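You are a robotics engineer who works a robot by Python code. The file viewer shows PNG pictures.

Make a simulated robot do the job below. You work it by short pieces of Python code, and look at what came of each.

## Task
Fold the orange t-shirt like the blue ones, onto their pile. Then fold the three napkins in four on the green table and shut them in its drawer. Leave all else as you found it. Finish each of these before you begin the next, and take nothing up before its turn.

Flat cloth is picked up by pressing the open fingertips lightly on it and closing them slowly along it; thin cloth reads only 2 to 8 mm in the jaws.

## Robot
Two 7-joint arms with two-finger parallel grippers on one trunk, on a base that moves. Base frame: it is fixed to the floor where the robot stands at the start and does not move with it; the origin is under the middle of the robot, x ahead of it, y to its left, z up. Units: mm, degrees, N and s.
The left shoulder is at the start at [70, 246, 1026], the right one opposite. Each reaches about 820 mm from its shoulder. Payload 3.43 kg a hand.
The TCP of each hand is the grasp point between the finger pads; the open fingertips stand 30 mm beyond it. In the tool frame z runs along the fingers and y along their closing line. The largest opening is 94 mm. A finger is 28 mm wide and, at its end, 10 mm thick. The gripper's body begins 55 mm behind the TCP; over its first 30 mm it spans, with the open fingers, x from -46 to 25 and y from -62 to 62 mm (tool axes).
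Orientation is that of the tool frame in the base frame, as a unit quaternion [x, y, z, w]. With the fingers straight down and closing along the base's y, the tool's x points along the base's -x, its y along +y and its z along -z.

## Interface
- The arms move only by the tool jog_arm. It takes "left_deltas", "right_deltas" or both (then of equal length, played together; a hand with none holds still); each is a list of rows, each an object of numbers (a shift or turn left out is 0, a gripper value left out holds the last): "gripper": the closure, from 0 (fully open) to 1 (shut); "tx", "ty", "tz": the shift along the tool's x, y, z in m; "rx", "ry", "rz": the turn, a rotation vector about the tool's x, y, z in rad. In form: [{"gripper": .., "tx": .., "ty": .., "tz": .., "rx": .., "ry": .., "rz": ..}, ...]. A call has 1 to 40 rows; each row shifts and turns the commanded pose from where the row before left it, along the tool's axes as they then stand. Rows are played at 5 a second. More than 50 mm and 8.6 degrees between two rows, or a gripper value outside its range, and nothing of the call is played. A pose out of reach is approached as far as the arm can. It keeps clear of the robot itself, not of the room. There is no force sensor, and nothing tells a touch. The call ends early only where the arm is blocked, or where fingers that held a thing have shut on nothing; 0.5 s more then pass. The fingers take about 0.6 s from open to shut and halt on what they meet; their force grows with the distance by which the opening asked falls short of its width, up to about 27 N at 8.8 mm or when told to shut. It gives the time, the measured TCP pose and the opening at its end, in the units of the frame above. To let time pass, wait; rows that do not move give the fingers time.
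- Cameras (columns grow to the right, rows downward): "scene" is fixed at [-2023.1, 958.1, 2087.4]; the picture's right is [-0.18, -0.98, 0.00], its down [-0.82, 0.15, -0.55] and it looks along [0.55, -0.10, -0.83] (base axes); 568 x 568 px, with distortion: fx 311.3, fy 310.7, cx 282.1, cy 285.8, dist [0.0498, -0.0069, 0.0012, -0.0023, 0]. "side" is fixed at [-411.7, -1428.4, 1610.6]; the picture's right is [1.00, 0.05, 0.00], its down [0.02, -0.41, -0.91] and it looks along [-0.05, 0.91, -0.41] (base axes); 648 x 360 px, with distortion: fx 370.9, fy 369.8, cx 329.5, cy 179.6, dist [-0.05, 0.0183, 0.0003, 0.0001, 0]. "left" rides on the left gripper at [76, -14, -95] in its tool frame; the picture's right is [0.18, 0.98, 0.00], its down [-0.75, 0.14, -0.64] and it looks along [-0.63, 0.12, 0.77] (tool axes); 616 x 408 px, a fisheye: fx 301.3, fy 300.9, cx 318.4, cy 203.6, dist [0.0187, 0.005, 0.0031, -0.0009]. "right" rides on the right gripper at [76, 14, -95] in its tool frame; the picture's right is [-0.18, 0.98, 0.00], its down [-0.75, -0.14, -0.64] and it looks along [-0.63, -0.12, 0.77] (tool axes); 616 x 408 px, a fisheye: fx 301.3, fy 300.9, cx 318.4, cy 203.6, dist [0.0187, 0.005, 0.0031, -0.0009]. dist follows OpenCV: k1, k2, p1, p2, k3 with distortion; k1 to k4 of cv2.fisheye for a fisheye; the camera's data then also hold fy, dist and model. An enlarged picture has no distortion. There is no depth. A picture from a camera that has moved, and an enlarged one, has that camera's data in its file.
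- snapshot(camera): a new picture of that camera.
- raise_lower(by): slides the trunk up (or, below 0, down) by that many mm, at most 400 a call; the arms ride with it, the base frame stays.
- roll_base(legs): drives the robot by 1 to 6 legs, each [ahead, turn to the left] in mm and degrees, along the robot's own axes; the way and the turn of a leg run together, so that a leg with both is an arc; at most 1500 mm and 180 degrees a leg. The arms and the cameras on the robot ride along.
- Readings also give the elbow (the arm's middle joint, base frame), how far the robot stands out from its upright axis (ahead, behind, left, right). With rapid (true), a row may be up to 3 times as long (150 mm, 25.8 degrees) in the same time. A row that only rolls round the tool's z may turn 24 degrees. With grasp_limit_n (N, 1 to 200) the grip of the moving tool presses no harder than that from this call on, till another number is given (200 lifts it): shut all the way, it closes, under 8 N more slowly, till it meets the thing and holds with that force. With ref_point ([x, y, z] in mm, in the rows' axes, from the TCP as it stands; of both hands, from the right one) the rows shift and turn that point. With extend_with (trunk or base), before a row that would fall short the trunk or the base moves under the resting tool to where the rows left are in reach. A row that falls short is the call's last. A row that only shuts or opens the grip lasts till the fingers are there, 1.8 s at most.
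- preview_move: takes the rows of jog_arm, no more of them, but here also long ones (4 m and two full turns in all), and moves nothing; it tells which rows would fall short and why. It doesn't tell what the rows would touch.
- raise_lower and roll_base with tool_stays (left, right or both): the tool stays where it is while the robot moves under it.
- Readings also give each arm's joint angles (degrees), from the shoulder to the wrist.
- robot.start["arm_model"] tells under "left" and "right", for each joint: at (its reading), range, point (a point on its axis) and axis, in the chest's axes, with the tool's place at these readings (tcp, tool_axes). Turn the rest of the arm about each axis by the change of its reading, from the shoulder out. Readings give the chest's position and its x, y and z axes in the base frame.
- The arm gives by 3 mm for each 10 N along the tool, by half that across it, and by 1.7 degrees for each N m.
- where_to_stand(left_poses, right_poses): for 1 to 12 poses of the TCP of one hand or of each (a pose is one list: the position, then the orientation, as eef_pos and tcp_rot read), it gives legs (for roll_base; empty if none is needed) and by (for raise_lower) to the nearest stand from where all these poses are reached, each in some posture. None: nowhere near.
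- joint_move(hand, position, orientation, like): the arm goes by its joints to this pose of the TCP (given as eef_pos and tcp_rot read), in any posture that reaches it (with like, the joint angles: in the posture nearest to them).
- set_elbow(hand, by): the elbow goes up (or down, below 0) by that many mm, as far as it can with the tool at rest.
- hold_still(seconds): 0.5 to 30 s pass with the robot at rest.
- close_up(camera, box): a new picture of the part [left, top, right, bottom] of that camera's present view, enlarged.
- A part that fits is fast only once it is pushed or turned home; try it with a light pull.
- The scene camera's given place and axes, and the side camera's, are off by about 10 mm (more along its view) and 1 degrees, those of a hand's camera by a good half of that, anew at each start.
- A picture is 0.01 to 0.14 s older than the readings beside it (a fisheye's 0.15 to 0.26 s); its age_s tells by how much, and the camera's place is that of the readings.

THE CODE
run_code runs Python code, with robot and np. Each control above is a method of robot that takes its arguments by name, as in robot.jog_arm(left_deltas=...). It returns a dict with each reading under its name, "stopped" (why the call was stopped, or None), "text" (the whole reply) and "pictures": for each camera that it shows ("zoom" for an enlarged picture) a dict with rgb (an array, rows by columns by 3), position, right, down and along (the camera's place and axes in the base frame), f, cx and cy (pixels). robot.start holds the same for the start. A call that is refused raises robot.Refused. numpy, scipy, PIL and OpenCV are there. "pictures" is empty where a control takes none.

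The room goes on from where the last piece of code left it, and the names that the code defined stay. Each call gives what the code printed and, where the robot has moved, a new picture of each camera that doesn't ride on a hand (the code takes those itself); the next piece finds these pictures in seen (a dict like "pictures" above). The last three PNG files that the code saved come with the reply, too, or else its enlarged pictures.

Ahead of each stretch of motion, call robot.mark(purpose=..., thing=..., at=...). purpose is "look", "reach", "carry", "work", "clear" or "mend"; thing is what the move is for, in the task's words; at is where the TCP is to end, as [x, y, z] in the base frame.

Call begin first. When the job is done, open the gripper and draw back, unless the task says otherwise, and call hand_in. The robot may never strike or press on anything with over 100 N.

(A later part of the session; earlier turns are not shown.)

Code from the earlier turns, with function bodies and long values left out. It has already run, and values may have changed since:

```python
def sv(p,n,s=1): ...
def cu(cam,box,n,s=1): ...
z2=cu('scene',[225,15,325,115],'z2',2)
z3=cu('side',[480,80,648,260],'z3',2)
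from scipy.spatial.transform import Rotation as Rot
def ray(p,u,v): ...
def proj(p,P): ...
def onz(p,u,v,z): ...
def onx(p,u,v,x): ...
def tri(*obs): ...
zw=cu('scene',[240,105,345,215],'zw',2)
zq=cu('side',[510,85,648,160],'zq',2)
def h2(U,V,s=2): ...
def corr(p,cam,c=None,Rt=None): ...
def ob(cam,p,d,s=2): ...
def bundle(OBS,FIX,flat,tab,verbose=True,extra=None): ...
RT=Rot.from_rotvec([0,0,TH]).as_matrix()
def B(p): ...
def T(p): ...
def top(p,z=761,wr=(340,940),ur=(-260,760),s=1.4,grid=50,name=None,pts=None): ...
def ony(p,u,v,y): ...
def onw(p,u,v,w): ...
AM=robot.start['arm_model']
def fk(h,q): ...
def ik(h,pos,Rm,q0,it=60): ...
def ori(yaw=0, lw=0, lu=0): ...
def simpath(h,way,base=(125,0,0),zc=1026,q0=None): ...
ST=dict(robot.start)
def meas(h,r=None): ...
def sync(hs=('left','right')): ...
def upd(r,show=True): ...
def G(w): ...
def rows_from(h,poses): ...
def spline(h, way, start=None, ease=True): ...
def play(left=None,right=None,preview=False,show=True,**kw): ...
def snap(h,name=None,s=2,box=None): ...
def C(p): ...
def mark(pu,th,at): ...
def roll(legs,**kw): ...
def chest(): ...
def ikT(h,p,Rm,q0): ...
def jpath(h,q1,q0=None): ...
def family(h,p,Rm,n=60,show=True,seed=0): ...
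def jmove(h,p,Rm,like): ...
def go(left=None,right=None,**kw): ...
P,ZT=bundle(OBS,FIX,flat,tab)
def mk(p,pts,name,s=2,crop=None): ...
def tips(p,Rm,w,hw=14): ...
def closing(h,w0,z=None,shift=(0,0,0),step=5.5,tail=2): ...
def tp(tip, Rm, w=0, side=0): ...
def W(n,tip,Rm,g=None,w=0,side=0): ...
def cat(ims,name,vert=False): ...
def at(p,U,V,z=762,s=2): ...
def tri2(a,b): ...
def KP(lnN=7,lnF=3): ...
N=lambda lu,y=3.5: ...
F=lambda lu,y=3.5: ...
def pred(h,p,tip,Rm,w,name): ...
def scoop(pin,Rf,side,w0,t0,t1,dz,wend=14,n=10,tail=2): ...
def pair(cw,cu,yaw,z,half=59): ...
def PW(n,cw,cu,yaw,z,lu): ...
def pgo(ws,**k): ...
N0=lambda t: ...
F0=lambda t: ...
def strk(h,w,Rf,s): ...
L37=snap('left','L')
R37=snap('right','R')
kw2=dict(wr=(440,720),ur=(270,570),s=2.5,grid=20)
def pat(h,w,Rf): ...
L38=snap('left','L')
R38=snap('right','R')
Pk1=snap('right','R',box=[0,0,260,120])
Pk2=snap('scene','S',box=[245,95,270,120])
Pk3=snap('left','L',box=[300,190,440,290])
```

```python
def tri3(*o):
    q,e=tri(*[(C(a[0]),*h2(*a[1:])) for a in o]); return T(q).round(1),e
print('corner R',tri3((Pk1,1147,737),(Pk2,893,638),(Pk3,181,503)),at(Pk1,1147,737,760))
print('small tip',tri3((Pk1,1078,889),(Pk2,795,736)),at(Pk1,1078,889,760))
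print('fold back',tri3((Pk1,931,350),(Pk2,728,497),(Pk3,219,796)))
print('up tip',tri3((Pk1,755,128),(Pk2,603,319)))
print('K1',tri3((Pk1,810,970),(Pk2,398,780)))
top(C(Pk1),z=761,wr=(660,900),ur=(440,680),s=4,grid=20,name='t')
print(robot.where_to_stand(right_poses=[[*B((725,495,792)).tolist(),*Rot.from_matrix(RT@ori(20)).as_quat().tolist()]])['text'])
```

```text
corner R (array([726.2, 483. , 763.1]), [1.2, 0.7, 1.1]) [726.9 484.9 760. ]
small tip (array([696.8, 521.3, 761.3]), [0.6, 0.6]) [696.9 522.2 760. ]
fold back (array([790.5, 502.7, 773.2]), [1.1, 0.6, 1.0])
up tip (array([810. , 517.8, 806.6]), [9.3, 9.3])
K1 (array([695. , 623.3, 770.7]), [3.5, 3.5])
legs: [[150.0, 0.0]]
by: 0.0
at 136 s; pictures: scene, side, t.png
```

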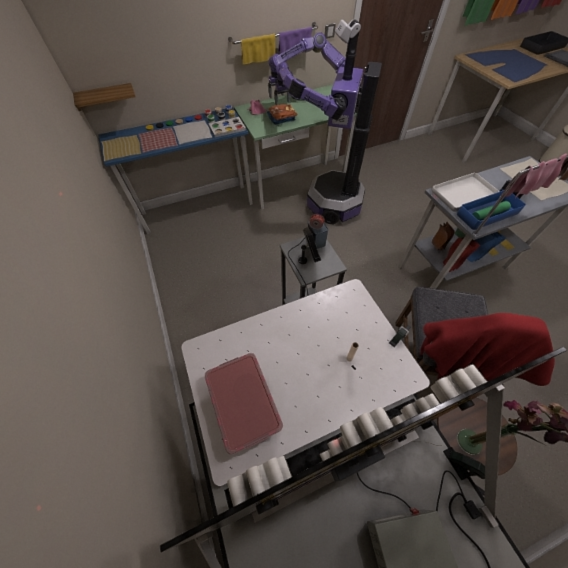

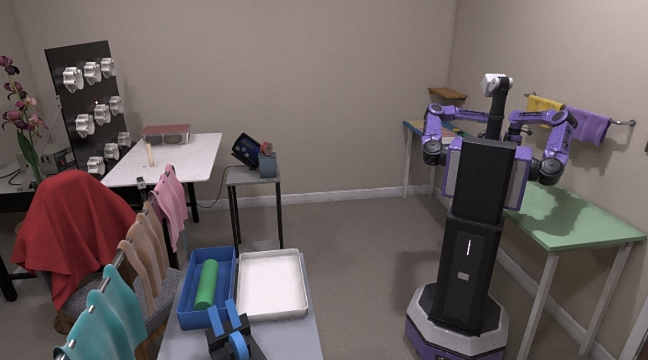

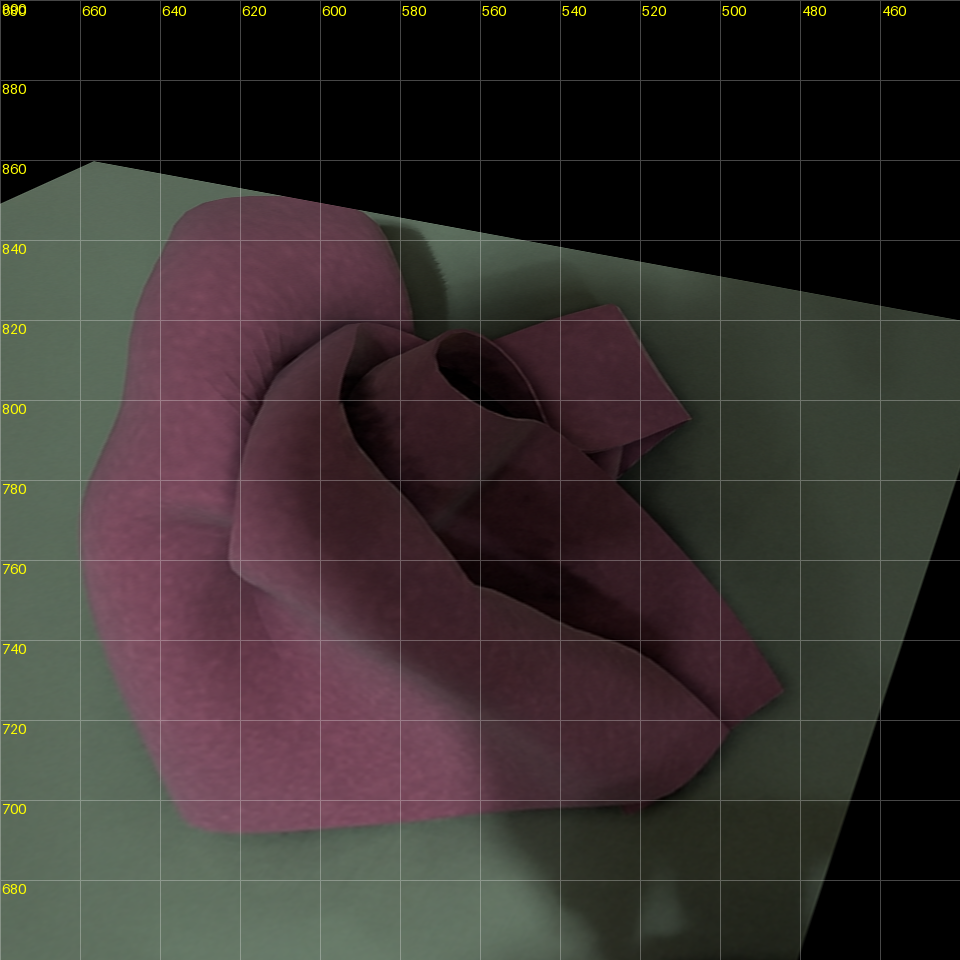

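```python
z2['cam']='scene'; zq['cam']='side'; z3['cam']='side'; zw['cam']='scene'
print('Y left bottom',onw(C(z2),*h2(206,554),820),'Y left top',onw(C(z2),*h2(186,290),828),'back',onw(C(z2),*h2(196,500),848))
print('Y back right',onw(C(zq),*h2(452,393),845),onw(C(zq),*h2(452,393),855),'P back right',onw(C(zq),*h2(863,549),845),onw(C(zq),*h2(863,549),855))
print('P back left',onw(C(z2),*h2(610,411),848))
print('rail',tri3((z2,1000,165),(zq,930,345)),tri3((z2,595,237),(zq,505,218)))
for n in('P1','P2','P3','Y1','Y3'): print(n,T(P[n]))
HL=lambda a,y=0:Rot.from_rotvec([0,0,np.radians(y)]).as_matrix()@ori(-90,a); HR=lambda a,y=0:Rot.from_rotvec([0,0,np.radians(y)]).as_matrix()@ori(90,a)
for h,H,u in(('left',HL,595),('right',HR,382)):
    way=[(tp((760,u,1010),H(-60)).round(),H(-60)),(tp((800,u,1020),H(-130)).round(),H(-130)),(tp((830,u,1085),H(-130)).round(),H(-130)),(tp((730,u,1230),H(-95)).round(),H(-95)),(tp((690,u,1400),H(-65)).round(),H(-65)),(tp((650,u-60,1150),H(-50)).round(),H(-50))]
    simpath(h,way,base=(262,96,28),q0=ST[h+'_joint angles']); print()
```

```text
Y left bottom [ 820.   623.3 1069.4] Y left top [ 828.   616.4 1209.9] back [ 848.   618.2 1089.8]
Y back right [ 845.   374.2 1088.8] [ 855.   385.  1085.5] P back right [ 845.    84.4 1085. ] [ 855.    93.3 1081.7]
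P back left [ 848.   325.4 1095.3]
rail (array([ 817.2,   59.1, 1201.4]), [1.0, 1.0]) (array([ 821.1,  344.1, 1201.3]), [0.3, 0.3])
P1 [ 819.    77.6 1070.6]
P2 [ 822.8  322.1 1064.6]
P3 [ 825.9   65.9 1209.8]
Y1 [ 817.7  365.6 1063.9]
Y3 [ 828.3  358.2 1211. ]
left [ 734.  595. 1025.] err 0.2 [104.  61.  87. 100. -85. -47. -60.] elbow [ 240.  633. 1066.] wrist [ 569.  595. 1120.]
left [ 777.  595. 1001.] err 17.2 [  48.   40.  128.   81. -130.   44. -105.] elbow [296. 583. 882.] wrist [631. 595. 879.]
left [ 807.  595. 1066.] err 0.1 [  56.   36.  129.   78. -126.   36. -103.] elbow [328. 582. 904.] wrist [661. 595. 944.]
left [ 700.  595. 1227.] err 0.2 [ 156.   58.   41.  104.   17.    5. -169.] elbow [ 177.  596. 1172.] wrist [ 511.  595. 1211.]
left [ 663.  595. 1413.] err 0.1 [159.  26.  44.  45.  -3. -77. -84.] elbow [ 260.  496. 1270.] wrist [ 491.  595. 1493.]
left [ 627.  535. 1169.] err 0.0 [168.  53.  41. 106. -40. -61. -62.] elbow [ 158.  568. 1208.] wrist [ 481.  535. 1291.]

right [ 734.  382. 1025.] err 0.0 [154. -21.  44.  86. -50. -78.  42.] elbow [ 500.   82. 1254.] wrist [ 569.  382. 1120.]
right [ 777.  382. 1001.] err 0.0 [ 113.  -21.   34.   76.  -87. -160.  110.] elbow [ 608.  135. 1105.] wrist [631. 382. 879.]
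right [ 807.  382. 1066.] err 0.1 [ 120.  -17.   36.   77. -102. -142.   92.] elbow [ 611.  116. 1142.] wrist [661. 382. 944.]
right [ 700.  382. 1227.] err 0.0 [ 142.   -7.   72.   82.  -80. -131.   56.] elbow [ 570.   53. 1244.] wrist [ 511.  382. 1210.]
right [ 663.  382. 1413.] err 35.4 [ 154.  -19.   81.   32.  -57. -123.   14.] elbow [ 487.   77. 1261.] wrist [ 484.  347. 1460.]
right [ 627.  322. 1169.] err 22.6 [ 150.    2.   80.   88.  -33. -127.   58.] elbow [ 565.   -3. 1274.] wrist [ 481.  322. 1291.]
at 136 s; pictures: none, as the robot has not moved
```

```python
import inspect
p=snap('scene','sc'); p2=snap('side','sd')
```

```text
at 136 s; pictures: sc.png, sd.png
```

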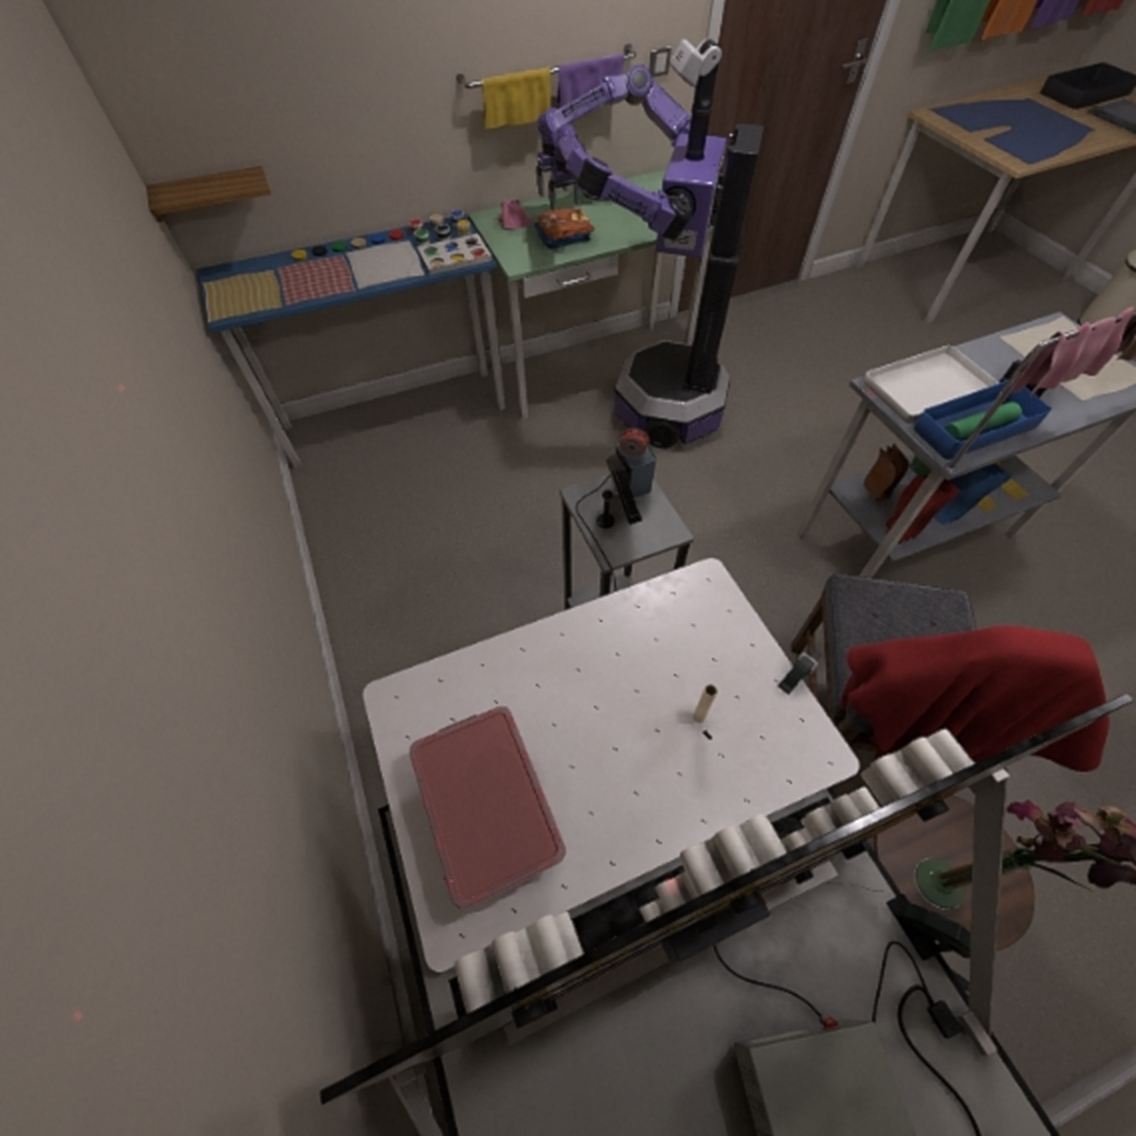

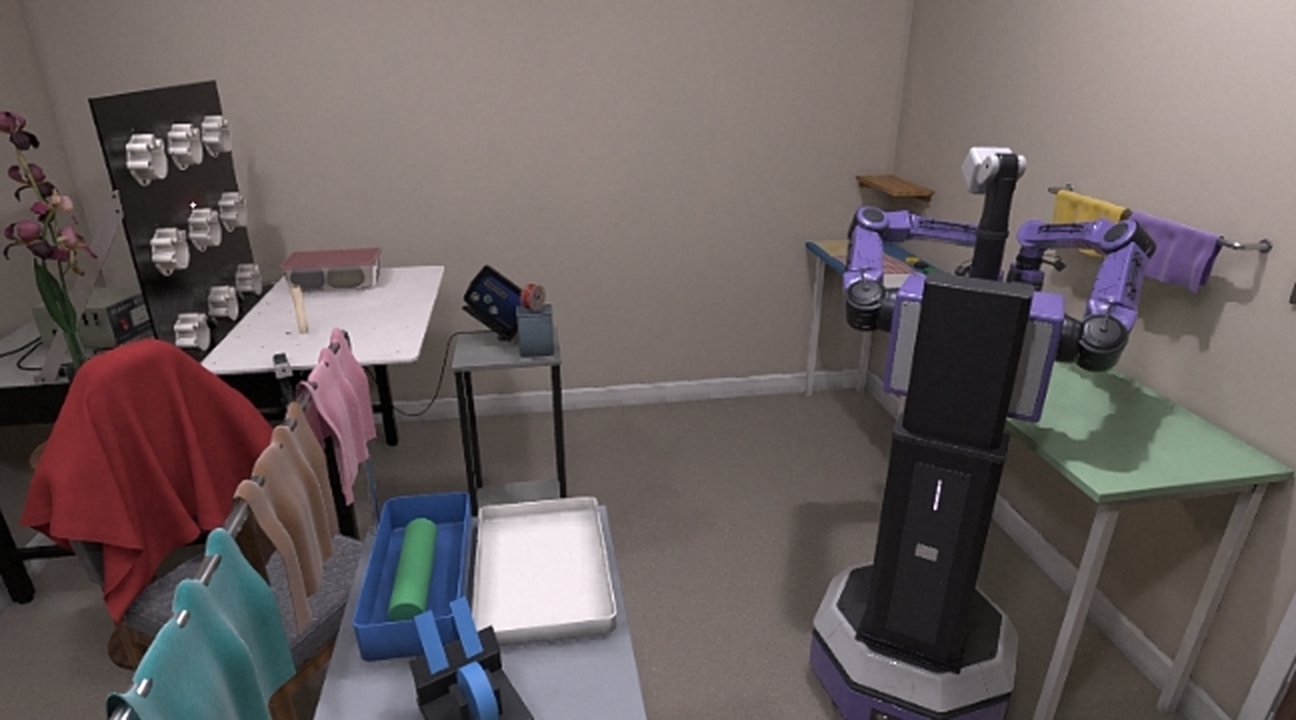

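```python
a=snap('scene','z1',box=[90,80,260,180]); b=snap('scene','z2',box=[220,10,350,150])
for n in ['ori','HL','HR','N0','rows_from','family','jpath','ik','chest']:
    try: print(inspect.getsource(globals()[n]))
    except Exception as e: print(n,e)
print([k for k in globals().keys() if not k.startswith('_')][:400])
```

```text
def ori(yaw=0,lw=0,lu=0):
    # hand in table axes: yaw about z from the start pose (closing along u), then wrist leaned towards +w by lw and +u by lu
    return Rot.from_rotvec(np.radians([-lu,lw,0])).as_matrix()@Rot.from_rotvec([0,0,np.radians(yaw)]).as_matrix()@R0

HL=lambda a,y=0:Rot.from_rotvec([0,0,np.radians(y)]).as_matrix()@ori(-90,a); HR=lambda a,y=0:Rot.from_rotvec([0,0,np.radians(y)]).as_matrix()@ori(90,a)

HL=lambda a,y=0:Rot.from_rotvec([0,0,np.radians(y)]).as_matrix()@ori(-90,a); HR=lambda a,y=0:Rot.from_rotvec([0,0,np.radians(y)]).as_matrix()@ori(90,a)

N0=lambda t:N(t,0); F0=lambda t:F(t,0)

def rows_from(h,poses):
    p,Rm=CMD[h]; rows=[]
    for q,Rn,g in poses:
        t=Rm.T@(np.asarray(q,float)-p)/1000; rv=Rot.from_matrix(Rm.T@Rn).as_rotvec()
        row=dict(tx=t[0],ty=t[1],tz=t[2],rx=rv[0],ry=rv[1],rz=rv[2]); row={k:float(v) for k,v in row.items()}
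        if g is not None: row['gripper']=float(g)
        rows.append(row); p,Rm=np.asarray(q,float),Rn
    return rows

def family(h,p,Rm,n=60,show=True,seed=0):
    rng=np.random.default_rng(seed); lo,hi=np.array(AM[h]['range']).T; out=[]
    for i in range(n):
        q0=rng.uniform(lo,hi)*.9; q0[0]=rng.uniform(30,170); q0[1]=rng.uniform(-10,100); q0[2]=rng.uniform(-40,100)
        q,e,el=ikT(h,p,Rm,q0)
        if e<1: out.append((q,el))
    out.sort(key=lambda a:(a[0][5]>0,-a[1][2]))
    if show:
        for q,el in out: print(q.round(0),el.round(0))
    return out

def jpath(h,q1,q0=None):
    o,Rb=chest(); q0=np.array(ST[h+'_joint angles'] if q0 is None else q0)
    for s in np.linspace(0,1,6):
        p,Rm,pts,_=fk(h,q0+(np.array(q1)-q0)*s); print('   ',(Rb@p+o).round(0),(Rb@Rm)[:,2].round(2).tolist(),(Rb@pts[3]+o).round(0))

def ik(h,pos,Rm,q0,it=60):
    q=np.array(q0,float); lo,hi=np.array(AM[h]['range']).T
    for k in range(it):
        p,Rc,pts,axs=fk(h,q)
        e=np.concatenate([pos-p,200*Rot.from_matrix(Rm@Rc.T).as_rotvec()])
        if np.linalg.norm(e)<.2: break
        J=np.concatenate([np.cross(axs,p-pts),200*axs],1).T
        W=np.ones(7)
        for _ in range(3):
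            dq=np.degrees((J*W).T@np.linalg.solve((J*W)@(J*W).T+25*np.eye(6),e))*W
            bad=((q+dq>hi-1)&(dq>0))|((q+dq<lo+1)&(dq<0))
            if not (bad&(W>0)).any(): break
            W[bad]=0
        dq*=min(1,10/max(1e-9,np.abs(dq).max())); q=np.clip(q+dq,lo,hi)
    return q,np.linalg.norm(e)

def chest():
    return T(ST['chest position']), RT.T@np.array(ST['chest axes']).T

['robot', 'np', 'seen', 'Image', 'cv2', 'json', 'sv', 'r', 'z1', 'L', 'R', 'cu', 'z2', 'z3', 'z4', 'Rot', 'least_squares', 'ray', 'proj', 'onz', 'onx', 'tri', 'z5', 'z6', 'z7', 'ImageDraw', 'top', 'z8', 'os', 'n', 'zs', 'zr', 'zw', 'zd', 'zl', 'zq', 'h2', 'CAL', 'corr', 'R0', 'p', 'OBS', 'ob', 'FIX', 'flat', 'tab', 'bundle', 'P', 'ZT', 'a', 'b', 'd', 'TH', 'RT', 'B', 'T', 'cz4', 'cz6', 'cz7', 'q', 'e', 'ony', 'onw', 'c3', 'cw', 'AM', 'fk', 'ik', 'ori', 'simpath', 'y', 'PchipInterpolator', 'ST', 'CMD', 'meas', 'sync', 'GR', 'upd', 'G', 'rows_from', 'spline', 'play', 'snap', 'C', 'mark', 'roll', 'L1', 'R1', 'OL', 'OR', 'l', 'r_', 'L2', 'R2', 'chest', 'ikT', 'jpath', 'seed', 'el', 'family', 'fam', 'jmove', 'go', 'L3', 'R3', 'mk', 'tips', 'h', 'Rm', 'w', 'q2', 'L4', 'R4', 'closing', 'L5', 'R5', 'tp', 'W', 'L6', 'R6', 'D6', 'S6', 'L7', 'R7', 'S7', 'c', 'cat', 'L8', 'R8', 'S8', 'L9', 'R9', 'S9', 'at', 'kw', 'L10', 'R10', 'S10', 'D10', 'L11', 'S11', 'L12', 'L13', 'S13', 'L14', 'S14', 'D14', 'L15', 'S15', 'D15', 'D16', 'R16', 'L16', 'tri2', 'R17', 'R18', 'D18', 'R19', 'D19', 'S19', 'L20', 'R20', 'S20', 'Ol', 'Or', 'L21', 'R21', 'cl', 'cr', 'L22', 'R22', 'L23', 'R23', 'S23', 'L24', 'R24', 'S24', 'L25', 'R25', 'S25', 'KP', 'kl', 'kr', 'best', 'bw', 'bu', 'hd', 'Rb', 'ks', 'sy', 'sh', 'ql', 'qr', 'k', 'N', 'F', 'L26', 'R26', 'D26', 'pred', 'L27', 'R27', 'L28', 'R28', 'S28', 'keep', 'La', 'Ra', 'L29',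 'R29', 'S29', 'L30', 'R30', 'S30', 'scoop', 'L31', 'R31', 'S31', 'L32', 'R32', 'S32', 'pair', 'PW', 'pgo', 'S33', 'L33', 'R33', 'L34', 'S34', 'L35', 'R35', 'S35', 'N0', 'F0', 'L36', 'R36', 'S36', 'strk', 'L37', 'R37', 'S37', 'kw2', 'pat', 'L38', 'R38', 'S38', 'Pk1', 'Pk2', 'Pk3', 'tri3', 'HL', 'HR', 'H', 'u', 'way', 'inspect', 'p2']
at 136 s; pictures: z1.png, z2.png
```

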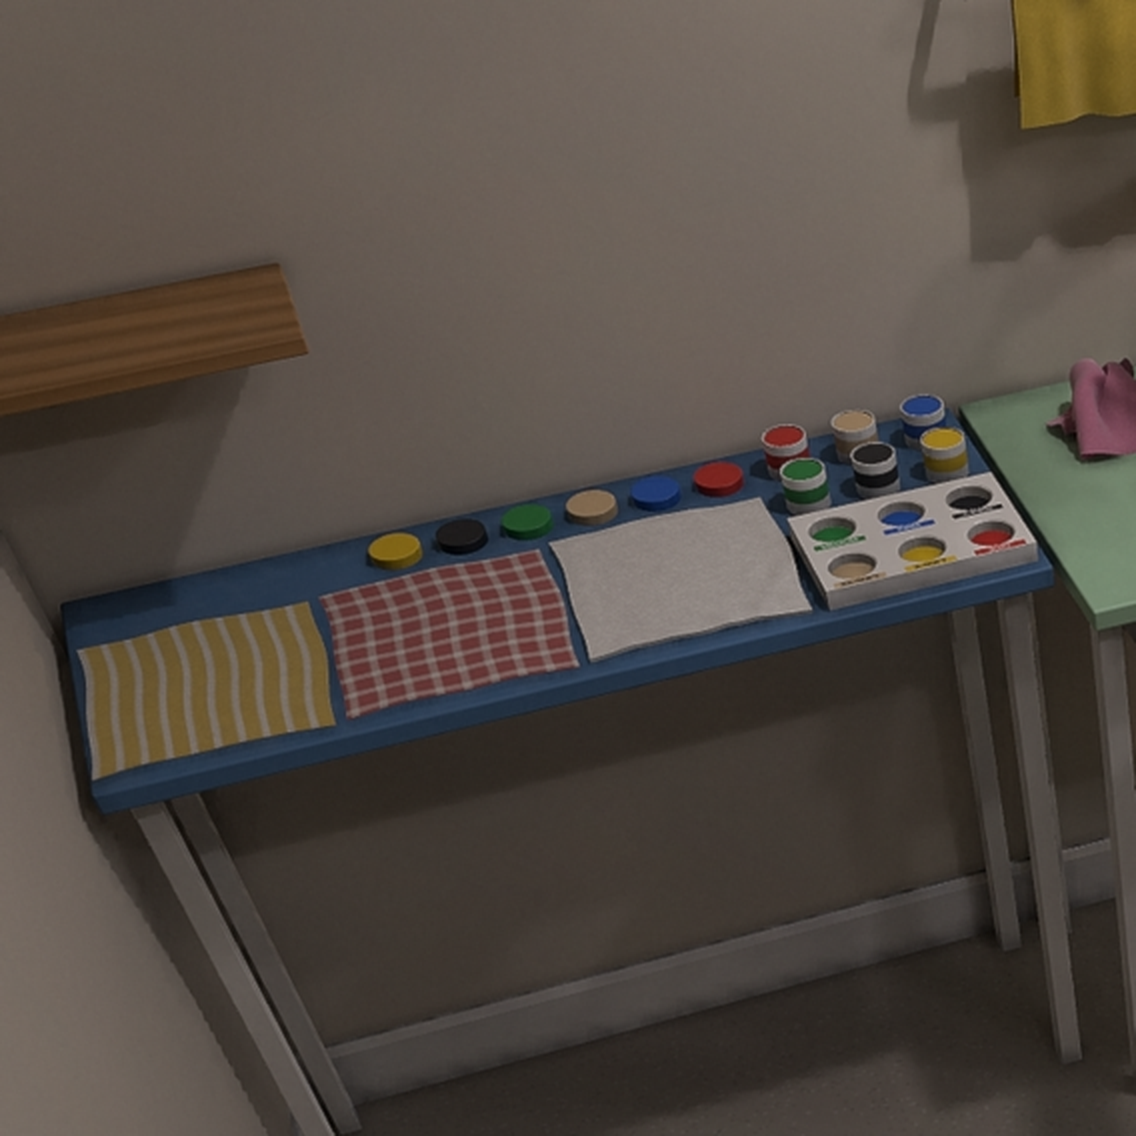

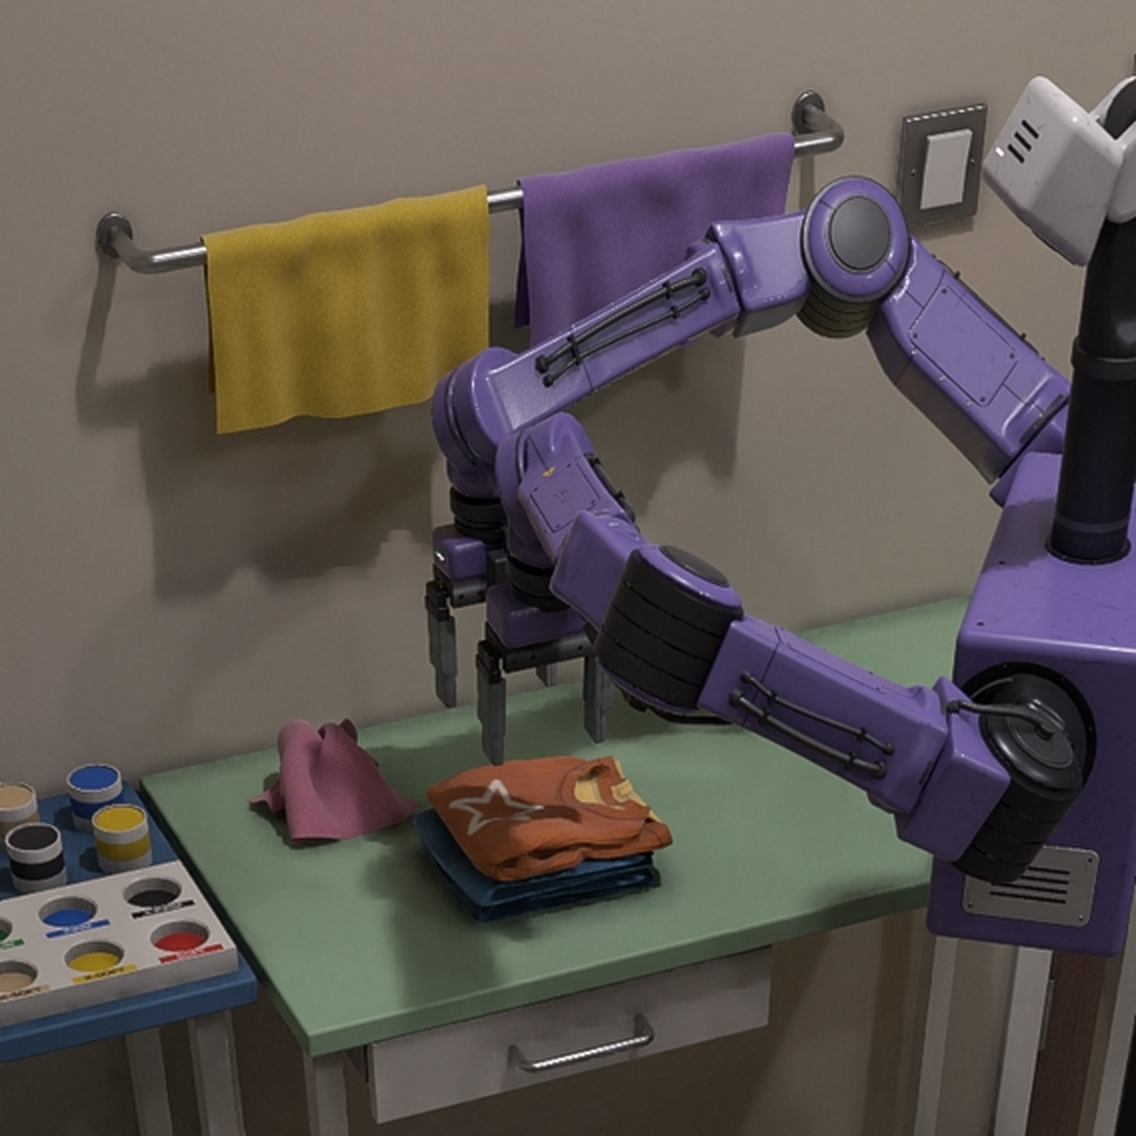

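```python
print(np.array(AM['left']['range']).tolist()); print(np.array(AM['right']['range']).tolist())
print({k:v for k,v in ST.items() if 'stand' in k or 'out' in k or 'chest' in k})
def ikm(h,pos,Rm,q0,it=40,k=0.15):
    # IK with a pull towards mid-range in the null space
    lo,hi=np.array(AM[h]['range']).T; q,e=ik(h,pos,Rm,q0,it)
    for _ in range(6):
        p,Rc,pts,axs=fk(h,q); J=np.concatenate([np.cross(axs,p-pts),200*axs],1).T
        nv=np.linalg.svd(J)[2][-1]; g=(1/np.maximum(q-lo,2)**2-1/np.maximum(hi-q,2)**2)
        s=nv@g
        if abs(s)<2e-4: break
        q2,e2=ik(h,pos,Rm,q+nv*np.sign(s)*3,10)
        if e2<max(1,e): q,e=q2,e2
    return q,e
def simq(h,way,base,zc,q0,steps=5,show=False):
    q=np.array(q0,float); Rb=Rot.from_rotvec([0,0,np.radians(base[2])]).as_matrix(); o=np.array([base[0],base[1],zc]); lo,hi=np.array(AM[h]['range']).T
    p0,Rc,_,_=fk(h,q); W_=0; M=99
    for p,Rm in way:
        p1=Rb.T@(np.array(p,float)-o); R1=Rb.T@Rm; rv=Rot.from_matrix(R1@Rc.T).as_rotvec(); worst=0
        for s in np.linspace(0,1,steps+1)[1:]:
            q,e=ikm(h,p0+(p1-p0)*s,Rot.from_rotvec(rv*s).as_matrix()@Rc,q); worst=max(worst,e)
        p0,Rc=p1,R1; pts=fk(h,q)[2]; m=np.minimum(q-lo,hi-q); W_=max(W_,worst); M=min(M,m.min())
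        if show: print(h,np.round(p),'err',round(worst,1),q.round(0),'marg',m.min().round(),m.argmin()+1,'elbow',(Rb@pts[3]+o).round(0),'wrist',(Rb@pts[5]+o).round(0))
    return W_,M,q
def ypath(u,Hf,y):
    return [(tp((w,u,z),Hf(a,y)),Hf(a,y)) for w,z,a in[(750,1060,-100),(800,1060,-125),(836,1087,-130),(790,1150,-100),(710,1240,-75),(640,1330,-60)]]
import time; t=time.time()
for base,zc in[((262,96,28),1026),((300,170,20),1026),((250,190,15),1026),((200,200,15),1026),((200,250,5),1026),((250,190,15),1100)]:
    for h,u,Hf,ys in(('left',605,HL,(0,)),('right',384,HR,(0,20))):
        for y in ys:
            e,m,q=simq(h,ypath(u,Hf,y),base,zc,ST[h+'_joint angles']); print(base,zc,h,y,round(e,1),round(m,1),q.round(0))
print(time.time()-t)
```

```text
[[-66.0, 170.0], [-23.0, 147.0], [-147.0, 147.0], [2.0, 144.0], [-164.0, 164.0], [-164.0, 164.0], [-172.0, 172.0]]
[[-66.0, 170.0], [-23.0, 147.0], [-147.0, 147.0], [2.0, 144.0], [-164.0, 164.0], [-164.0, 164.0], [-172.0, 172.0]]
{'stands out': [640.0, 270.0, 390.0, 360.0], 'chest position': [203.1, 81.0, 1024.9], 'chest axes': [[0.4189, 0.908, -0.0003], [-0.908, 0.4189, 0.0], [0.0001, 0.0003, 1.0]], 'left hand out of reach, approached as far as the arm can': "row 5 (row 5: the arm would meet the robot's body; short by 23.0 mm and 7.0 degrees)", "left joints allow a turn about the tool's z of": [250.0, -180.0], "right joints allow a turn about the tool's z of": [190.0, -160.0]}
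(262, 96, 28) 1026 left 0 0.2 8.6 [139.  50.  93.  70. -43. -93. -60.]
(262, 96, 28) 1026 right 0 14.0 1.0 [ 152.  -22.   87.   34.  -44. -140.   33.]
(262, 96, 28) 1026 right 20 0.2 15.2 [ 148.   -8.   98.   55.  -54. -128.   21.]
(300, 170, 20) 1026 left 0 116.0 13.2 [ 140.   62.  105.   91.  -44. -109.  -36.]
(300, 170, 20) 1026 right 0 0.2 1.1 [ 159.  -15.   93.   50.  -30. -147.   44.]
(300, 170, 20) 1026 right 20 0.2 19.3 [ 151.   -1.  105.   70.  -46. -132.   29.]
(250, 190, 15) 1026 left 0 105.8 10.9 [ 140.   60.  104.   90.  -48. -110.  -33.]
(250, 190, 15) 1026 right 0 0.2 9.8 [ 154.  -13.   95.   51.  -42. -138.   33.]
(250, 190, 15) 1026 right 20 0.2 19.6 [ 149.    1.  103.   70.  -53. -120.   17.]
(200, 200, 15) 1026 left 0 105.9 11.4 [ 139.   54.  100.   84.  -53. -102.  -37.]
(200, 200, 15) 1026 right 0 0.2 12.5 [ 149.  -11.   95.   50.  -50. -133.   26.]
(200, 200, 15) 1026 right 20 0.2 17.6 [ 145.    4.  100.   68.  -58. -115.    9.]
(200, 250, 5) 1026 left 0 140.5 11.0 [ 139.   60.  108.   94.  -51. -119.  -20.]
(200, 250, 5) 1026 right 0 0.0 11.8 [ 149.   -9.  100.   56.  -53. -128.   22.]
(200, 250, 5) 1026 right 20 0.0 12.0 [ 145.    5.  103.   71.  -58. -107.    2.]
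(250, 190, 15) 1100 left 0 177.8 3.5 [162.  71.  72. 106. -50. -90. -39.]
(250, 190, 15) 1100 right 0 0.2 4.6 [ 150.   -6.   94.   72.  -43. -135.   46.]
(250, 190, 15) 1100 right 20 0.2 17.2 [ 144.    6.  101.   87.  -57. -117.   27.]
4.273514270782471
at 136 s; pictures: none, as the robot has not moved
```

```python
for base,zc in[((262,96,28),1026),((250,190,15),1026)]:
    print(base)
    for h,u,Hf,y in(('left',605,HL,0),('right',384,HR,15)):
        simq(h,ypath(u,Hf,y),base,zc,ST[h+'_joint angles'],show=True)
for j in range(7): print(AM['left']['axis'][j] if 'axis' in AM['left'] else AM['left'].keys(), AM['left']['point'][j], AM['left']['at'][j])
```

```text
(262, 96, 28)
left [ 720.  605. 1055.] err 0.0 [ 101.   69.   77.  108.  -56.   20. -132.] marg 36.0 4 elbow [ 200.  637. 1044.] wrist [ 533.  605. 1022.]
left [ 775.  605. 1043.] err 0.0 [  83.   51.   85.   87.  -99.   54. -116.] marg 56.0 7 elbow [291. 624. 998.] wrist [620. 605. 934.]
left [ 813.  605. 1068.] err 0.2 [  84.   41.   86.   74. -102.   58. -112.] marg 60.0 7 elbow [336. 606. 999.] wrist [667. 605. 946.]
left [ 760.  605. 1145.] err 0.1 [ 123.   58.   62.   98.  -43.   16. -129.] marg 43.0 7 elbow [ 238.  623. 1111.] wrist [ 573.  605. 1112.]
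left [ 681.  605. 1248.] err 0.1 [161.  53.  42.  93. -43. -33. -83.] marg 9.0 1 elbow [ 177.  578. 1200.] wrist [ 498.  605. 1297.]
left [ 614.  605. 1345.] err 0.2 [139.  50.  93.  70. -43. -93. -60.] marg 31.0 1 elbow [ 232.  589. 1185.] wrist [ 449.  605. 1440.]
right [ 721.  376. 1055.] err 0.0 [ 123.    1.   64.  105. -105. -132.   76.] marg 24.0 2 elbow [ 649.   49. 1174.] wrist [ 541.  328. 1022.]
right [ 776.  378. 1043.] err 0.0 [ 111.    1.   54.   93. -132. -141.   84.] marg 23.0 6 elbow [ 675.   58. 1114.] wrist [626. 337. 934.]
right [ 814.  378. 1068.] err 0.0 [ 115.   -0.   48.   87. -136. -133.   83.] marg 23.0 2 elbow [ 669.   58. 1128.] wrist [673. 340. 946.]
right [ 761.  376. 1145.] err 0.0 [ 127.    8.   70.  100. -114. -117.   56.] marg 31.0 2 elbow [ 655.   11. 1194.] wrist [ 581.  328. 1112.]
right [ 682.  376. 1248.] err 0.0 [ 137.    3.   90.   85.  -77. -122.   38.] marg 26.0 2 elbow [ 610.   16. 1237.] wrist [ 505.  329. 1297.]
right [ 615.  377. 1345.] err 0.2 [ 150.  -12.   94.   49.  -51. -130.   24.] marg 11.0 2 elbow [ 518.   53. 1268.] wrist [ 456.  335. 1440.]
(250, 190, 15)
left [ 720.  605. 1055.] err 45.8 [  94.   88.   95.  128. -146.  -27.  -16.] marg 16.0 4 elbow [ 216.  734. 1032.] wrist [ 529.  621. 1076.]
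left [ 775.  605. 1043.] err 105.8 [  69.   68.   99.  110.  -87.   58. -141.] marg 31.0 7 elbow [311. 728. 982.] wrist [620. 605. 934.]
left [ 813.  605. 1068.] err 0.2 [  78.   60.   92.   99.  -90.   62. -138.] marg 34.0 7 elbow [354. 717. 992.] wrist [667. 605. 946.]
left [ 760.  605. 1145.] err 0.0 [ 156.   67.   32.  120.  -19.   33. -158.] marg 14.0 1 elbow [ 258.  718. 1131.] wrist [ 573.  605. 1112.]
left [ 681.  605. 1248.] err 99.3 [159.  73.  62. 113. -76. -60. -42.] marg 11.0 1 elbow [ 234.  720. 1123.] wrist [ 497.  605. 1297.]
left [ 614.  605. 1345.] err 0.1 [ 140.   60.  104.   90.  -48. -110.  -33.] marg 30.0 1 elbow [ 292.  702. 1160.] wrist [ 449.  605. 1440.]
right [ 721.  376. 1055.] err 0.0 [ 121.    5.   68.  114. -118. -125.   70.] marg 28.0 2 elbow [ 628.   37. 1166.] wrist [ 541.  328. 1022.]
right [ 776.  378. 1043.] err 0.0 [ 114.   -0.   53.   99. -139. -134.   85.] marg 23.0 2 elbow [ 637.   64. 1129.] wrist [626. 337. 934.]
right [ 814.  378. 1068.] err 0.0 [ 119.   -4.   46.   92. -140. -128.   89.] marg 19.0 2 elbow [ 623.   77. 1148.] wrist [673. 340. 946.]
right [ 761.  376. 1145.] err 0.0 [ 128.   11.   73.  107. -122. -108.   52.] marg 34.0 2 elbow [ 615.    5. 1196.] wrist [ 581.  328. 1112.]
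right [ 682.  376. 1248.] err 0.0 [ 139.    9.   93.   95.  -80. -111.   31.] marg 31.0 1 elbow [ 570.    4. 1245.] wrist [ 505.  329. 1297.]
right [ 615.  377. 1345.] err 0.0 [ 150.   -2.  101.   66.  -51. -125.   21.] marg 20.0 1 elbow [ 506.   45. 1278.] wrist [ 456.  335. 1440.]
[0.0, -1.0, -0.0001] [69.9, 177.0, 0.1] 165.66
[-0.9689, 0.0, 0.2476] [69.9, 246.2, 0.1] -4.05
[-0.247, 0.0707, -0.9664] [91.3, 240.1, 84.0] -21.93
[-0.3456, 0.9253, 0.156] [168.3, 236.8, 273.9] 118.62
[-0.6764, -0.3609, 0.6421] [259.9, 278.9, 227.4] 27.33
[0.1862, -0.846, 0.4996] [413.8, 360.9, 81.4] -58.5
[0.0005, -0.0006, 1.0] [413.7, 361.0, 26.4] -12.38
at 136 s; pictures: none, as the robot has not moved
```

```python
def ypath(u,Hf,y):
    return [(tp((w,u,z),Hf(a,y)),Hf(a,y)) for w,z,a in[(700,1020,-65),(750,1040,-100),(785,1050,-128),(816,1097,-135),(790,1150,-105),(710,1240,-75),(640,1320,-60)]]
for base,zc in[((317,118,25.6),1026),((280,110,26),1026)]:
    print(base)
    for h,u,Hf,y in(('left',605,HL,15),('left',605,HL,-20),('right',384,HR,15)):
        simq(h,ypath(u,Hf,y),base,zc,ST[h+'_joint angles'],steps=8,show=True); print()
```

```text
(317, 118, 25.6)
left [ 674.  598. 1033.] err 0.1 [ 123.   86.   74.  132. -106.  -59.  -24.] marg 12.0 4 elbow [ 192.  649. 1047.] wrist [ 507.  553. 1113.]
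left [ 721.  597. 1035.] err 40.5 [  60.   78.  126.  130. -156.  -47.   -2.] marg 8.0 5 elbow [226. 656. 999.] wrist [ 540.  546. 1048.]
left [ 762.  599. 1032.] err 117.0 [  58.   68.  122.   98. -142.   26.  -67.] marg 22.0 5 elbow [271. 655. 968.] wrist [606. 676. 979.]
left [ 796.  600. 1076.] err 116.7 [  77.   55.   93.  101.  -91.   71. -150.] marg 22.0 7 elbow [344. 650. 984.] wrist [666. 565. 942.]
left [ 762.  598. 1142.] err 0.0 [ 152.   56.   31.  120.  -29.   52. -152.] marg 18.0 1 elbow [ 266.  624. 1168.] wrist [ 585.  550. 1093.]
left [ 682.  598. 1248.] err 106.6 [ 165.   61.   34.  116.   10.   28. -167.] marg 5.0 1 elbow [ 225.  619. 1169.] wrist [ 555.  566. 1197.]
left [ 615.  598. 1335.] err 193.2 [ 168.   64.   41.  114.   19.   27. -170.] marg 2.0 1 elbow [ 210.  620. 1161.] wrist [ 529.  565. 1250.]

left [ 674.  614. 1033.] err 0.1 [ 106.   87.   88.  113.  -44.  -49. -106.] marg 31.0 4 elbow [ 187.  648. 1037.] wrist [ 513.  673. 1113.]
left [ 722.  615. 1035.] err 39.0 [  69.   82.  116.  111.  -17.  -18. -152.] marg 20.0 7 elbow [ 213.  655. 1014.] wrist [ 547.  668. 1046.]
left [ 763.  613. 1032.] err 81.1 [  85.   65.   79.   94. -126.   65.  -89.] marg 38.0 5 elbow [ 299.  660. 1007.] wrist [622. 664. 915.]
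left [ 796.  612. 1076.] err 0.2 [  87.   57.   80.   86. -123.   69.  -91.] marg 41.0 5 elbow [ 342.  653. 1012.] wrist [670. 658. 941.]
left [ 763.  615. 1142.] err 0.2 [ 129.   70.   54.  100. -134.   28.  -45.] marg 30.0 5 elbow [ 255.  654. 1090.] wrist [ 590.  678. 1093.]
left [ 683.  615. 1248.] err 60.6 [ 162.   14.  -21.   70. -142.   98.  -25.] marg 8.0 1 elbow [ 341.  490. 1283.] wrist [ 557.  746. 1305.]
left [ 616.  614. 1335.] err 62.5 [ 160.  -15.  -66.   73. -143.  139.  -40.] marg 8.0 2 elbow [ 396.  372. 1290.] wrist [ 461.  670. 1430.]

right [ 674.  377. 1033.] err 0.2 [ 132.   -2.   80.  108.  -70. -120.   68.] marg 21.0 2 elbow [ 668.   55. 1214.] wrist [ 507.  332. 1113.]
right [ 721.  376. 1035.] err 0.2 [ 129.   -7.   63.  110.  -89. -142.   92.] marg 16.0 2 elbow [ 667.   82. 1193.] wrist [ 541.  328. 1002.]
right [ 762.  378. 1032.] err 0.0 [ 130.  -21.   41.  100.  -84. -160.  121.] marg 2.0 2 elbow [ 630.  130. 1177.] wrist [618. 339. 915.]
right [ 796.  379. 1076.] err 0.2 [ 127.  -13.   41.   96. -103. -156.  111.] marg 8.0 6 elbow [ 662.  103. 1176.] wrist [666. 344. 941.]
right [ 762.  376. 1142.] err 0.0 [ 121.    7.   77.  107. -112. -136.   63.] marg 28.0 6 elbow [ 716.   30. 1172.] wrist [ 585.  329. 1093.]
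right [ 682.  376. 1248.] err 0.2 [ 141.    1.   93.   90.  -68. -129.   46.] marg 24.0 2 elbow [ 640.   25. 1253.] wrist [ 505.  329. 1297.]
right [ 615.  377. 1335.] err 0.2 [ 154.  -11.   98.   58.  -42. -136.   35.] marg 12.0 2 elbow [ 556.   52. 1279.] wrist [ 456.  335. 1430.]

(280, 110, 26)
left [ 674.  598. 1033.] err 0.2 [ 119.   77.   75.  125. -109.  -56.  -23.] marg 19.0 4 elbow [ 189.  647. 1064.] wrist [ 507.  553. 1113.]
left [ 721.  597. 1035.] err 42.4 [  63.   70.  124.  121. -154.  -44.  -10.] marg 10.0 5 elbow [223. 650. 987.] wrist [ 538.  554. 1053.]
left [ 762.  599. 1032.] err 98.2 [  51.   52.  121.  101.  -92.   53. -150.] marg 22.0 7 elbow [288. 625. 913.] wrist [617. 560. 915.]
left [ 796.  600. 1076.] err 0.1 [  78.   48.   92.   90.  -91.   69. -146.] marg 26.0 7 elbow [339. 630. 984.] wrist [666. 565. 942.]
left [ 762.  598. 1142.] err 0.0 [ 145.   49.   35.  111.  -30.   51. -147.] marg 25.0 1 elbow [ 265.  607. 1180.] wrist [ 585.  550. 1093.]
left [ 682.  598. 1248.] err 90.3 [ 164.   52.   31.  107.   13.   18. -160.] marg 6.0 1 elbow [ 209.  592. 1202.] wrist [ 544.  579. 1212.]
left [ 615.  598. 1335.] err 147.6 [146.  55.  89.  85. -54. -97. -37.] marg 24.0 1 elbow [ 234.  607. 1183.] wrist [ 456.  556. 1430.]

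left [ 674.  614. 1033.] err 0.2 [ 100.   79.   93.  106.  -45.  -48. -107.] marg 38.0 4 elbow [ 185.  648. 1042.] wrist [ 513.  673. 1113.]
left [ 722.  615. 1035.] err 0.1 [  42.   66.  145.  101.  -12.  -25. -167.] marg 2.0 3 elbow [218. 640. 942.] wrist [ 546.  679. 1002.]
left [ 763.  613. 1032.] err 70.6 [  50.   46.  143.   76.    4.  -49. -171.] marg 1.0 7 elbow [309. 618. 909.] wrist [625. 715. 968.]
left [ 796.  612. 1076.] err 70.8 [  58.   36.  144.   64.    7.  -56. -172.] marg 0.0 7 elbow [362. 600. 917.] wrist [670. 716. 985.]
left [ 763.  615. 1142.] err 60.1 [  68.   60.  130.   91.  -18.  -23. -155.] marg 17.0 7 elbow [275. 647. 981.] wrist [ 590.  678. 1093.]
left [ 683.  615. 1248.] err 0.1 [118.  65.  99.  86. -36. -63. -94.] marg 48.0 3 elbow [ 240.  643. 1100.] wrist [ 510.  678. 1297.]
left [ 616.  614. 1335.] err 0.0 [ 136.   54.   97.   66.  -25. -102.  -75.] marg 34.0 1 elbow [ 259.  615. 1167.] wrist [ 461.  670. 1430.]

right [ 674.  377. 1033.] err 0.0 [ 130.    1.   77.  106.  -76. -115.   62.] marg 24.0 2 elbow [ 644.   40. 1207.] wrist [ 507.  332. 1113.]
right [ 721.  376. 1035.] err 0.2 [ 122.   -2.   64.  107. -102. -138.   83.] marg 21.0 2 elbow [ 662.   62. 1167.] wrist [ 541.  328. 1002.]
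right [ 762.  378. 1032.] err 0.1 [ 101.    3.   62.   95. -143. -148.   79.] marg 16.0 6 elbow [ 706.   53. 1068.] wrist [618. 339. 915.]
right [ 796.  379. 1076.] err 0.2 [ 112.    0.   52.   90. -138. -143.   85.] marg 21.0 6 elbow [ 688.   59. 1119.] wrist [666. 344. 941.]
right [ 762.  376. 1142.] err 0.0 [ 127.    7.   70.  103. -116. -123.   61.] marg 30.0 2 elbow [ 668.   19. 1192.] wrist [ 585.  329. 1093.]
right [ 682.  376. 1248.] err 0.0 [ 138.    3.   92.   87.  -75. -124.   40.] marg 26.0 2 elbow [ 619.   18. 1242.] wrist [ 505.  329. 1297.]
right [ 615.  377. 1335.] err 0.2 [ 151.  -10.   97.   56.  -48. -133.   29.] marg 13.0 2 elbow [ 536.   50. 1272.] wrist [ 456.  335. 1430.]
at 136 s; pictures: none, as the robot has not moved
```

```python
def stand():
    x,y,hd=ST['robot x, y, heading']; p=T([x,y,0]); return p[0],p[1],hd-12.6
def Rz(a): return Rot.from_rotvec([0,0,np.radians(a)]).as_matrix()
def rel(base,p,Rm,dz=0):
    # pose that the hand must have now so that it is (p,Rm) once the base stands at `base`
    s=stand(); Q=Rz(s[2]-base[2]); return Q@(np.array(p,float)-[base[0],base[1],dz])+[s[0],s[1],0], Q@Rm
def pv(left=None,right=None):
    d={k:v for k,v in(('left',left),('right',right)) if v}
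    return robot.preview_move(**{k+'_deltas':rows_from(k,v) for k,v in d.items()})
def ypath(u,Hf,y,top_=-130):
    return [(tp((w,u,z),Hf(a,y)),Hf(a,y)) for w,z,a in[(700,1020,-65),(750,1040,-100),(785,1055,top_+7),(816,1097,top_),(790,1150,-105),(710,1240,-75),(640,1310,-60)]]
for base,yl,yr in[((279,100,37.6),25,20),((279,100,37.6),10,10),((262,96,28),0,15),((280,110,26),15,15)]:
    l=[(*rel(base,p,Rm),None) for p,Rm in ypath(605,HL,yl)]; r_=[(*rel(base,p,Rm),None) for p,Rm in ypath(384,HR,yr)]
    r=pv(l,r_); print(base,yl,yr,r['text'][:700]); print()
print(r.keys())
```

```text
(279, 100, 37.6) 25 20 left hand would fall short: row 2, 3, 4, 5 (row 2: joint 5 at its end (1 is at the shoulder); short by 13.0 mm and 10.0 degrees; another posture of the arm reaches the last pose; with extend_with the robot looks for a place from which the rows are in reach)

(279, 100, 37.6) 10 10 every row is in reach

(262, 96, 28) 0 15 every row is in reach

(280, 110, 26) 15 15 left hand would fall short: row 2, 3, 4, 5 (row 2: joint 5 at its end (1 is at the shoulder); short by 13.0 mm and 10.0 degrees; another posture of the arm reaches the last pose; with extend_with the robot looks for a place from which the rows are in reach)

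dict_keys(['stopped', 'text', 'left hand would fall short', 'pictures'])
at 136 s; pictures: scene, side
```

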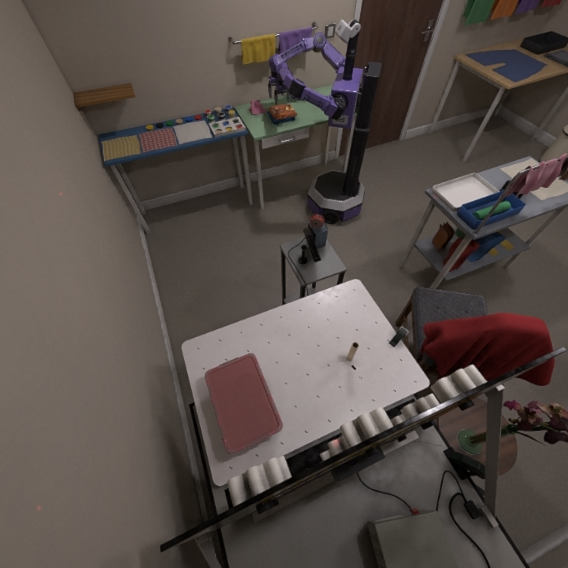

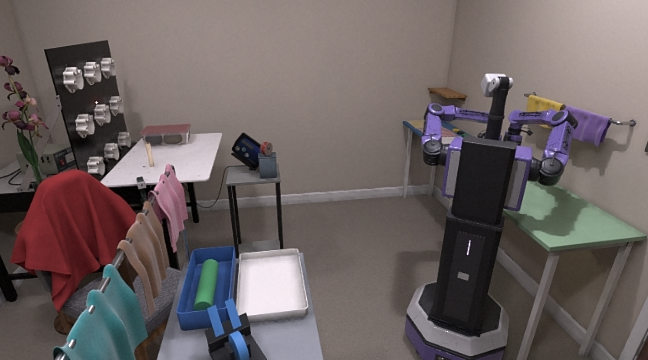

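```python
def laypath(u,Hf):
    return [(tp((w,u,z),Hf(a)),Hf(a)) for w,z,a in[(600,1050,-30),(790,850,-20),(620,765,-40)]]
S1=(150,80,0)
for base in[(262,96,28),(270,90,28),(275,90,33),(260,75,33),(250,70,28)]:
    out=[]
    for yl in(-15,-8,0,8,15):
        l=[(*rel(base,p,Rm),None) for p,Rm in ypath(605,HL,yl,-132)]+[(*rel(S1,p,Rm),None) for p,Rm in laypath(265,HL)]
        r_=[(*rel(base,p,Rm),None) for p,Rm in ypath(384,HR,12,-132)]+[(*rel(S1,p,Rm),None) for p,Rm in laypath(40,HR)]
        r=pv(l,r_); out.append((yl,r['text'][:75] if 'short' in r['text'] else 'ok'))
    print(base,out)
```

```text
(262, 96, 28) [(-15, 'left hand would fall short: row 3, 4, 5 (row 3: joint 3, 7 at its end (1 is'), (-8, 'left hand would fall short: row 3, 4, 5 (row 3: joint 3, 7 at its end (1 is'), (0, 'ok'), (8, 'left hand would fall short: row 6, 7, 8, 9, 10 (row 6: joint 1 at its end ('), (15, 'left hand would fall short: row 2, 3, 4, 5 (row 2: joint 5 at its end (1 is')]
(270, 90, 28) [(-15, 'left hand would fall short: row 3, 4, 5 (row 3: joint 3, 7 at its end (1 is'), (-8, 'left hand would fall short: row 3, 4, 5 (row 3: joint 3, 7 at its end (1 is'), (0, 'ok'), (8, 'left hand would fall short: row 3, 4, 5 (row 3: joint 3, 5 at its end (1 is'), (15, 'left hand would fall short: row 2, 3, 4, 5 (row 2: joint 5 at its end (1 is')]
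(275, 90, 33) [(-15, 'left hand would fall short: row 3, 4, 5 (row 3: joint 3, 7 at its end (1 is'), (-8, 'left hand would fall short: row 3, 4, 5 (row 3: joint 3, 7 at its end (1 is'), (0, 'ok'), (8, 'ok'), (15, 'left hand would fall short: row 6, 7, 8, 9, 10 (row 6: joint 1 at its end (')]
(260, 75, 33) [(-15, 'left hand would fall short: row 3, 4, 5 (row 3: joint 3, 7 at its end (1 is'), (-8, 'left hand would fall short: row 3, 4, 5 (row 3: joint 3, 7 at its end (1 is'), (0, 'ok'), (8, 'ok'), (15, 'ok')]
(250, 70, 28) [(-15, 'left hand would fall short: row 3, 4, 5 (row 3: joint 3, 7 at its end (1 is'), (-8, 'left hand would fall short: row 3, 4, 5 (row 3: joint 3, 7 at its end (1 is'), (0, "right hand would fall short: row 7 (row 7: the arm would meet the robot's b"), (8, "right hand would fall short: row 7 (row 7: the arm would meet the robot's b"), (15, 'left hand would fall short: row 7, 8, 9, 10 (row 7: the arm would meet the ')]
at 136 s; pictures: scene, side
```

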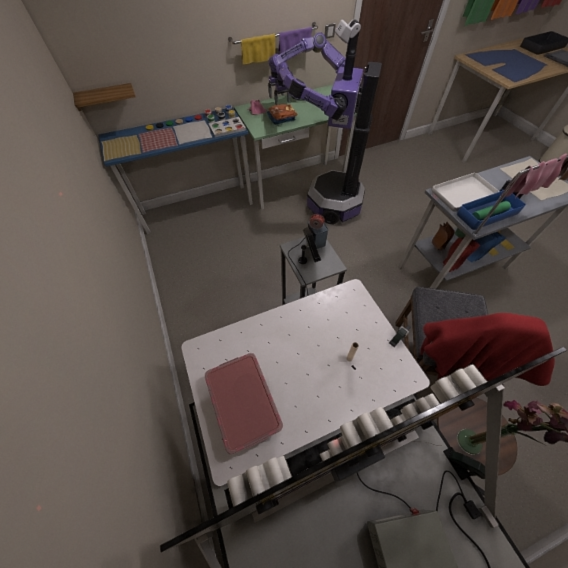

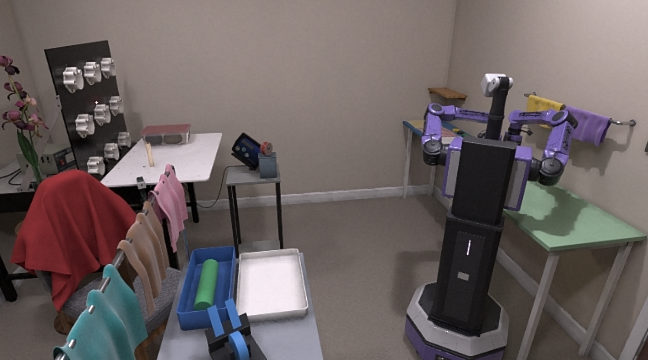

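```python
SY=(265.5,82.6,34)
mark('reach','yellow napkin',(690,495,1030))
pl,Rl=rel(SY,*ypath(605,HL,5)[0]); pr,Rr=rel(SY,*ypath(384,HR,12)[0]); print(pl,pr)
l=spline('left',[(15,pl,Rl,G(56))]); r_=spline('right',[(15,pr,Rr,G(56))])
play(l,r_,preview=True)
go(l,r_)
roll([[68,-18.6]])
L40=snap('left','L40'); R40=snap('right','R40'); S40=snap('scene','S40',box=[220,10,350,150])
```

```text
[ 436.2  658.6 1032.7] [ 508.2  446.2 1032.7]
left_deltas 15 rows, max 22.5 5.9
right_deltas 15 rows, max 14.1 5.8
every row is in reach
t 140.7 stopped None base [215.9  35.9] 52.6 chest z 1024.1
  left [ 435.6  658.5 1032.9] err [-0.5 -0.1  0.2] 0.3 w 57.6 q [107, 64, 85, 107, -93, -41, -54] elb [ -44.  507. 1066.]
  right [ 507.7  446.2 1033. ] err [-0.5  0.   0.3] 0.0 w 56.6 q [151, -6, 57, 103, -65, -92, 57] elb [ 502.   95. 1266.]
t 142.7 stopped None base [262.3  82.8] 34.3 chest z 1024.1
  left [ 670.4  604.2 1033.3] err [0. 0. 0.] 0.0 w 57.6 q [107, 64, 85, 107, -93, -41, -54] elb [ 168.  612. 1066.]
  right [ 672.  380. 1033.] err [0. 0. 0.] 0.0 w 56.6 q [151, -6, 57, 103, -65, -92, 57] elb [ 556.   49. 1266.]
at 143 s; pictures: scene, side, L40.png, R40.png, S40.png
```

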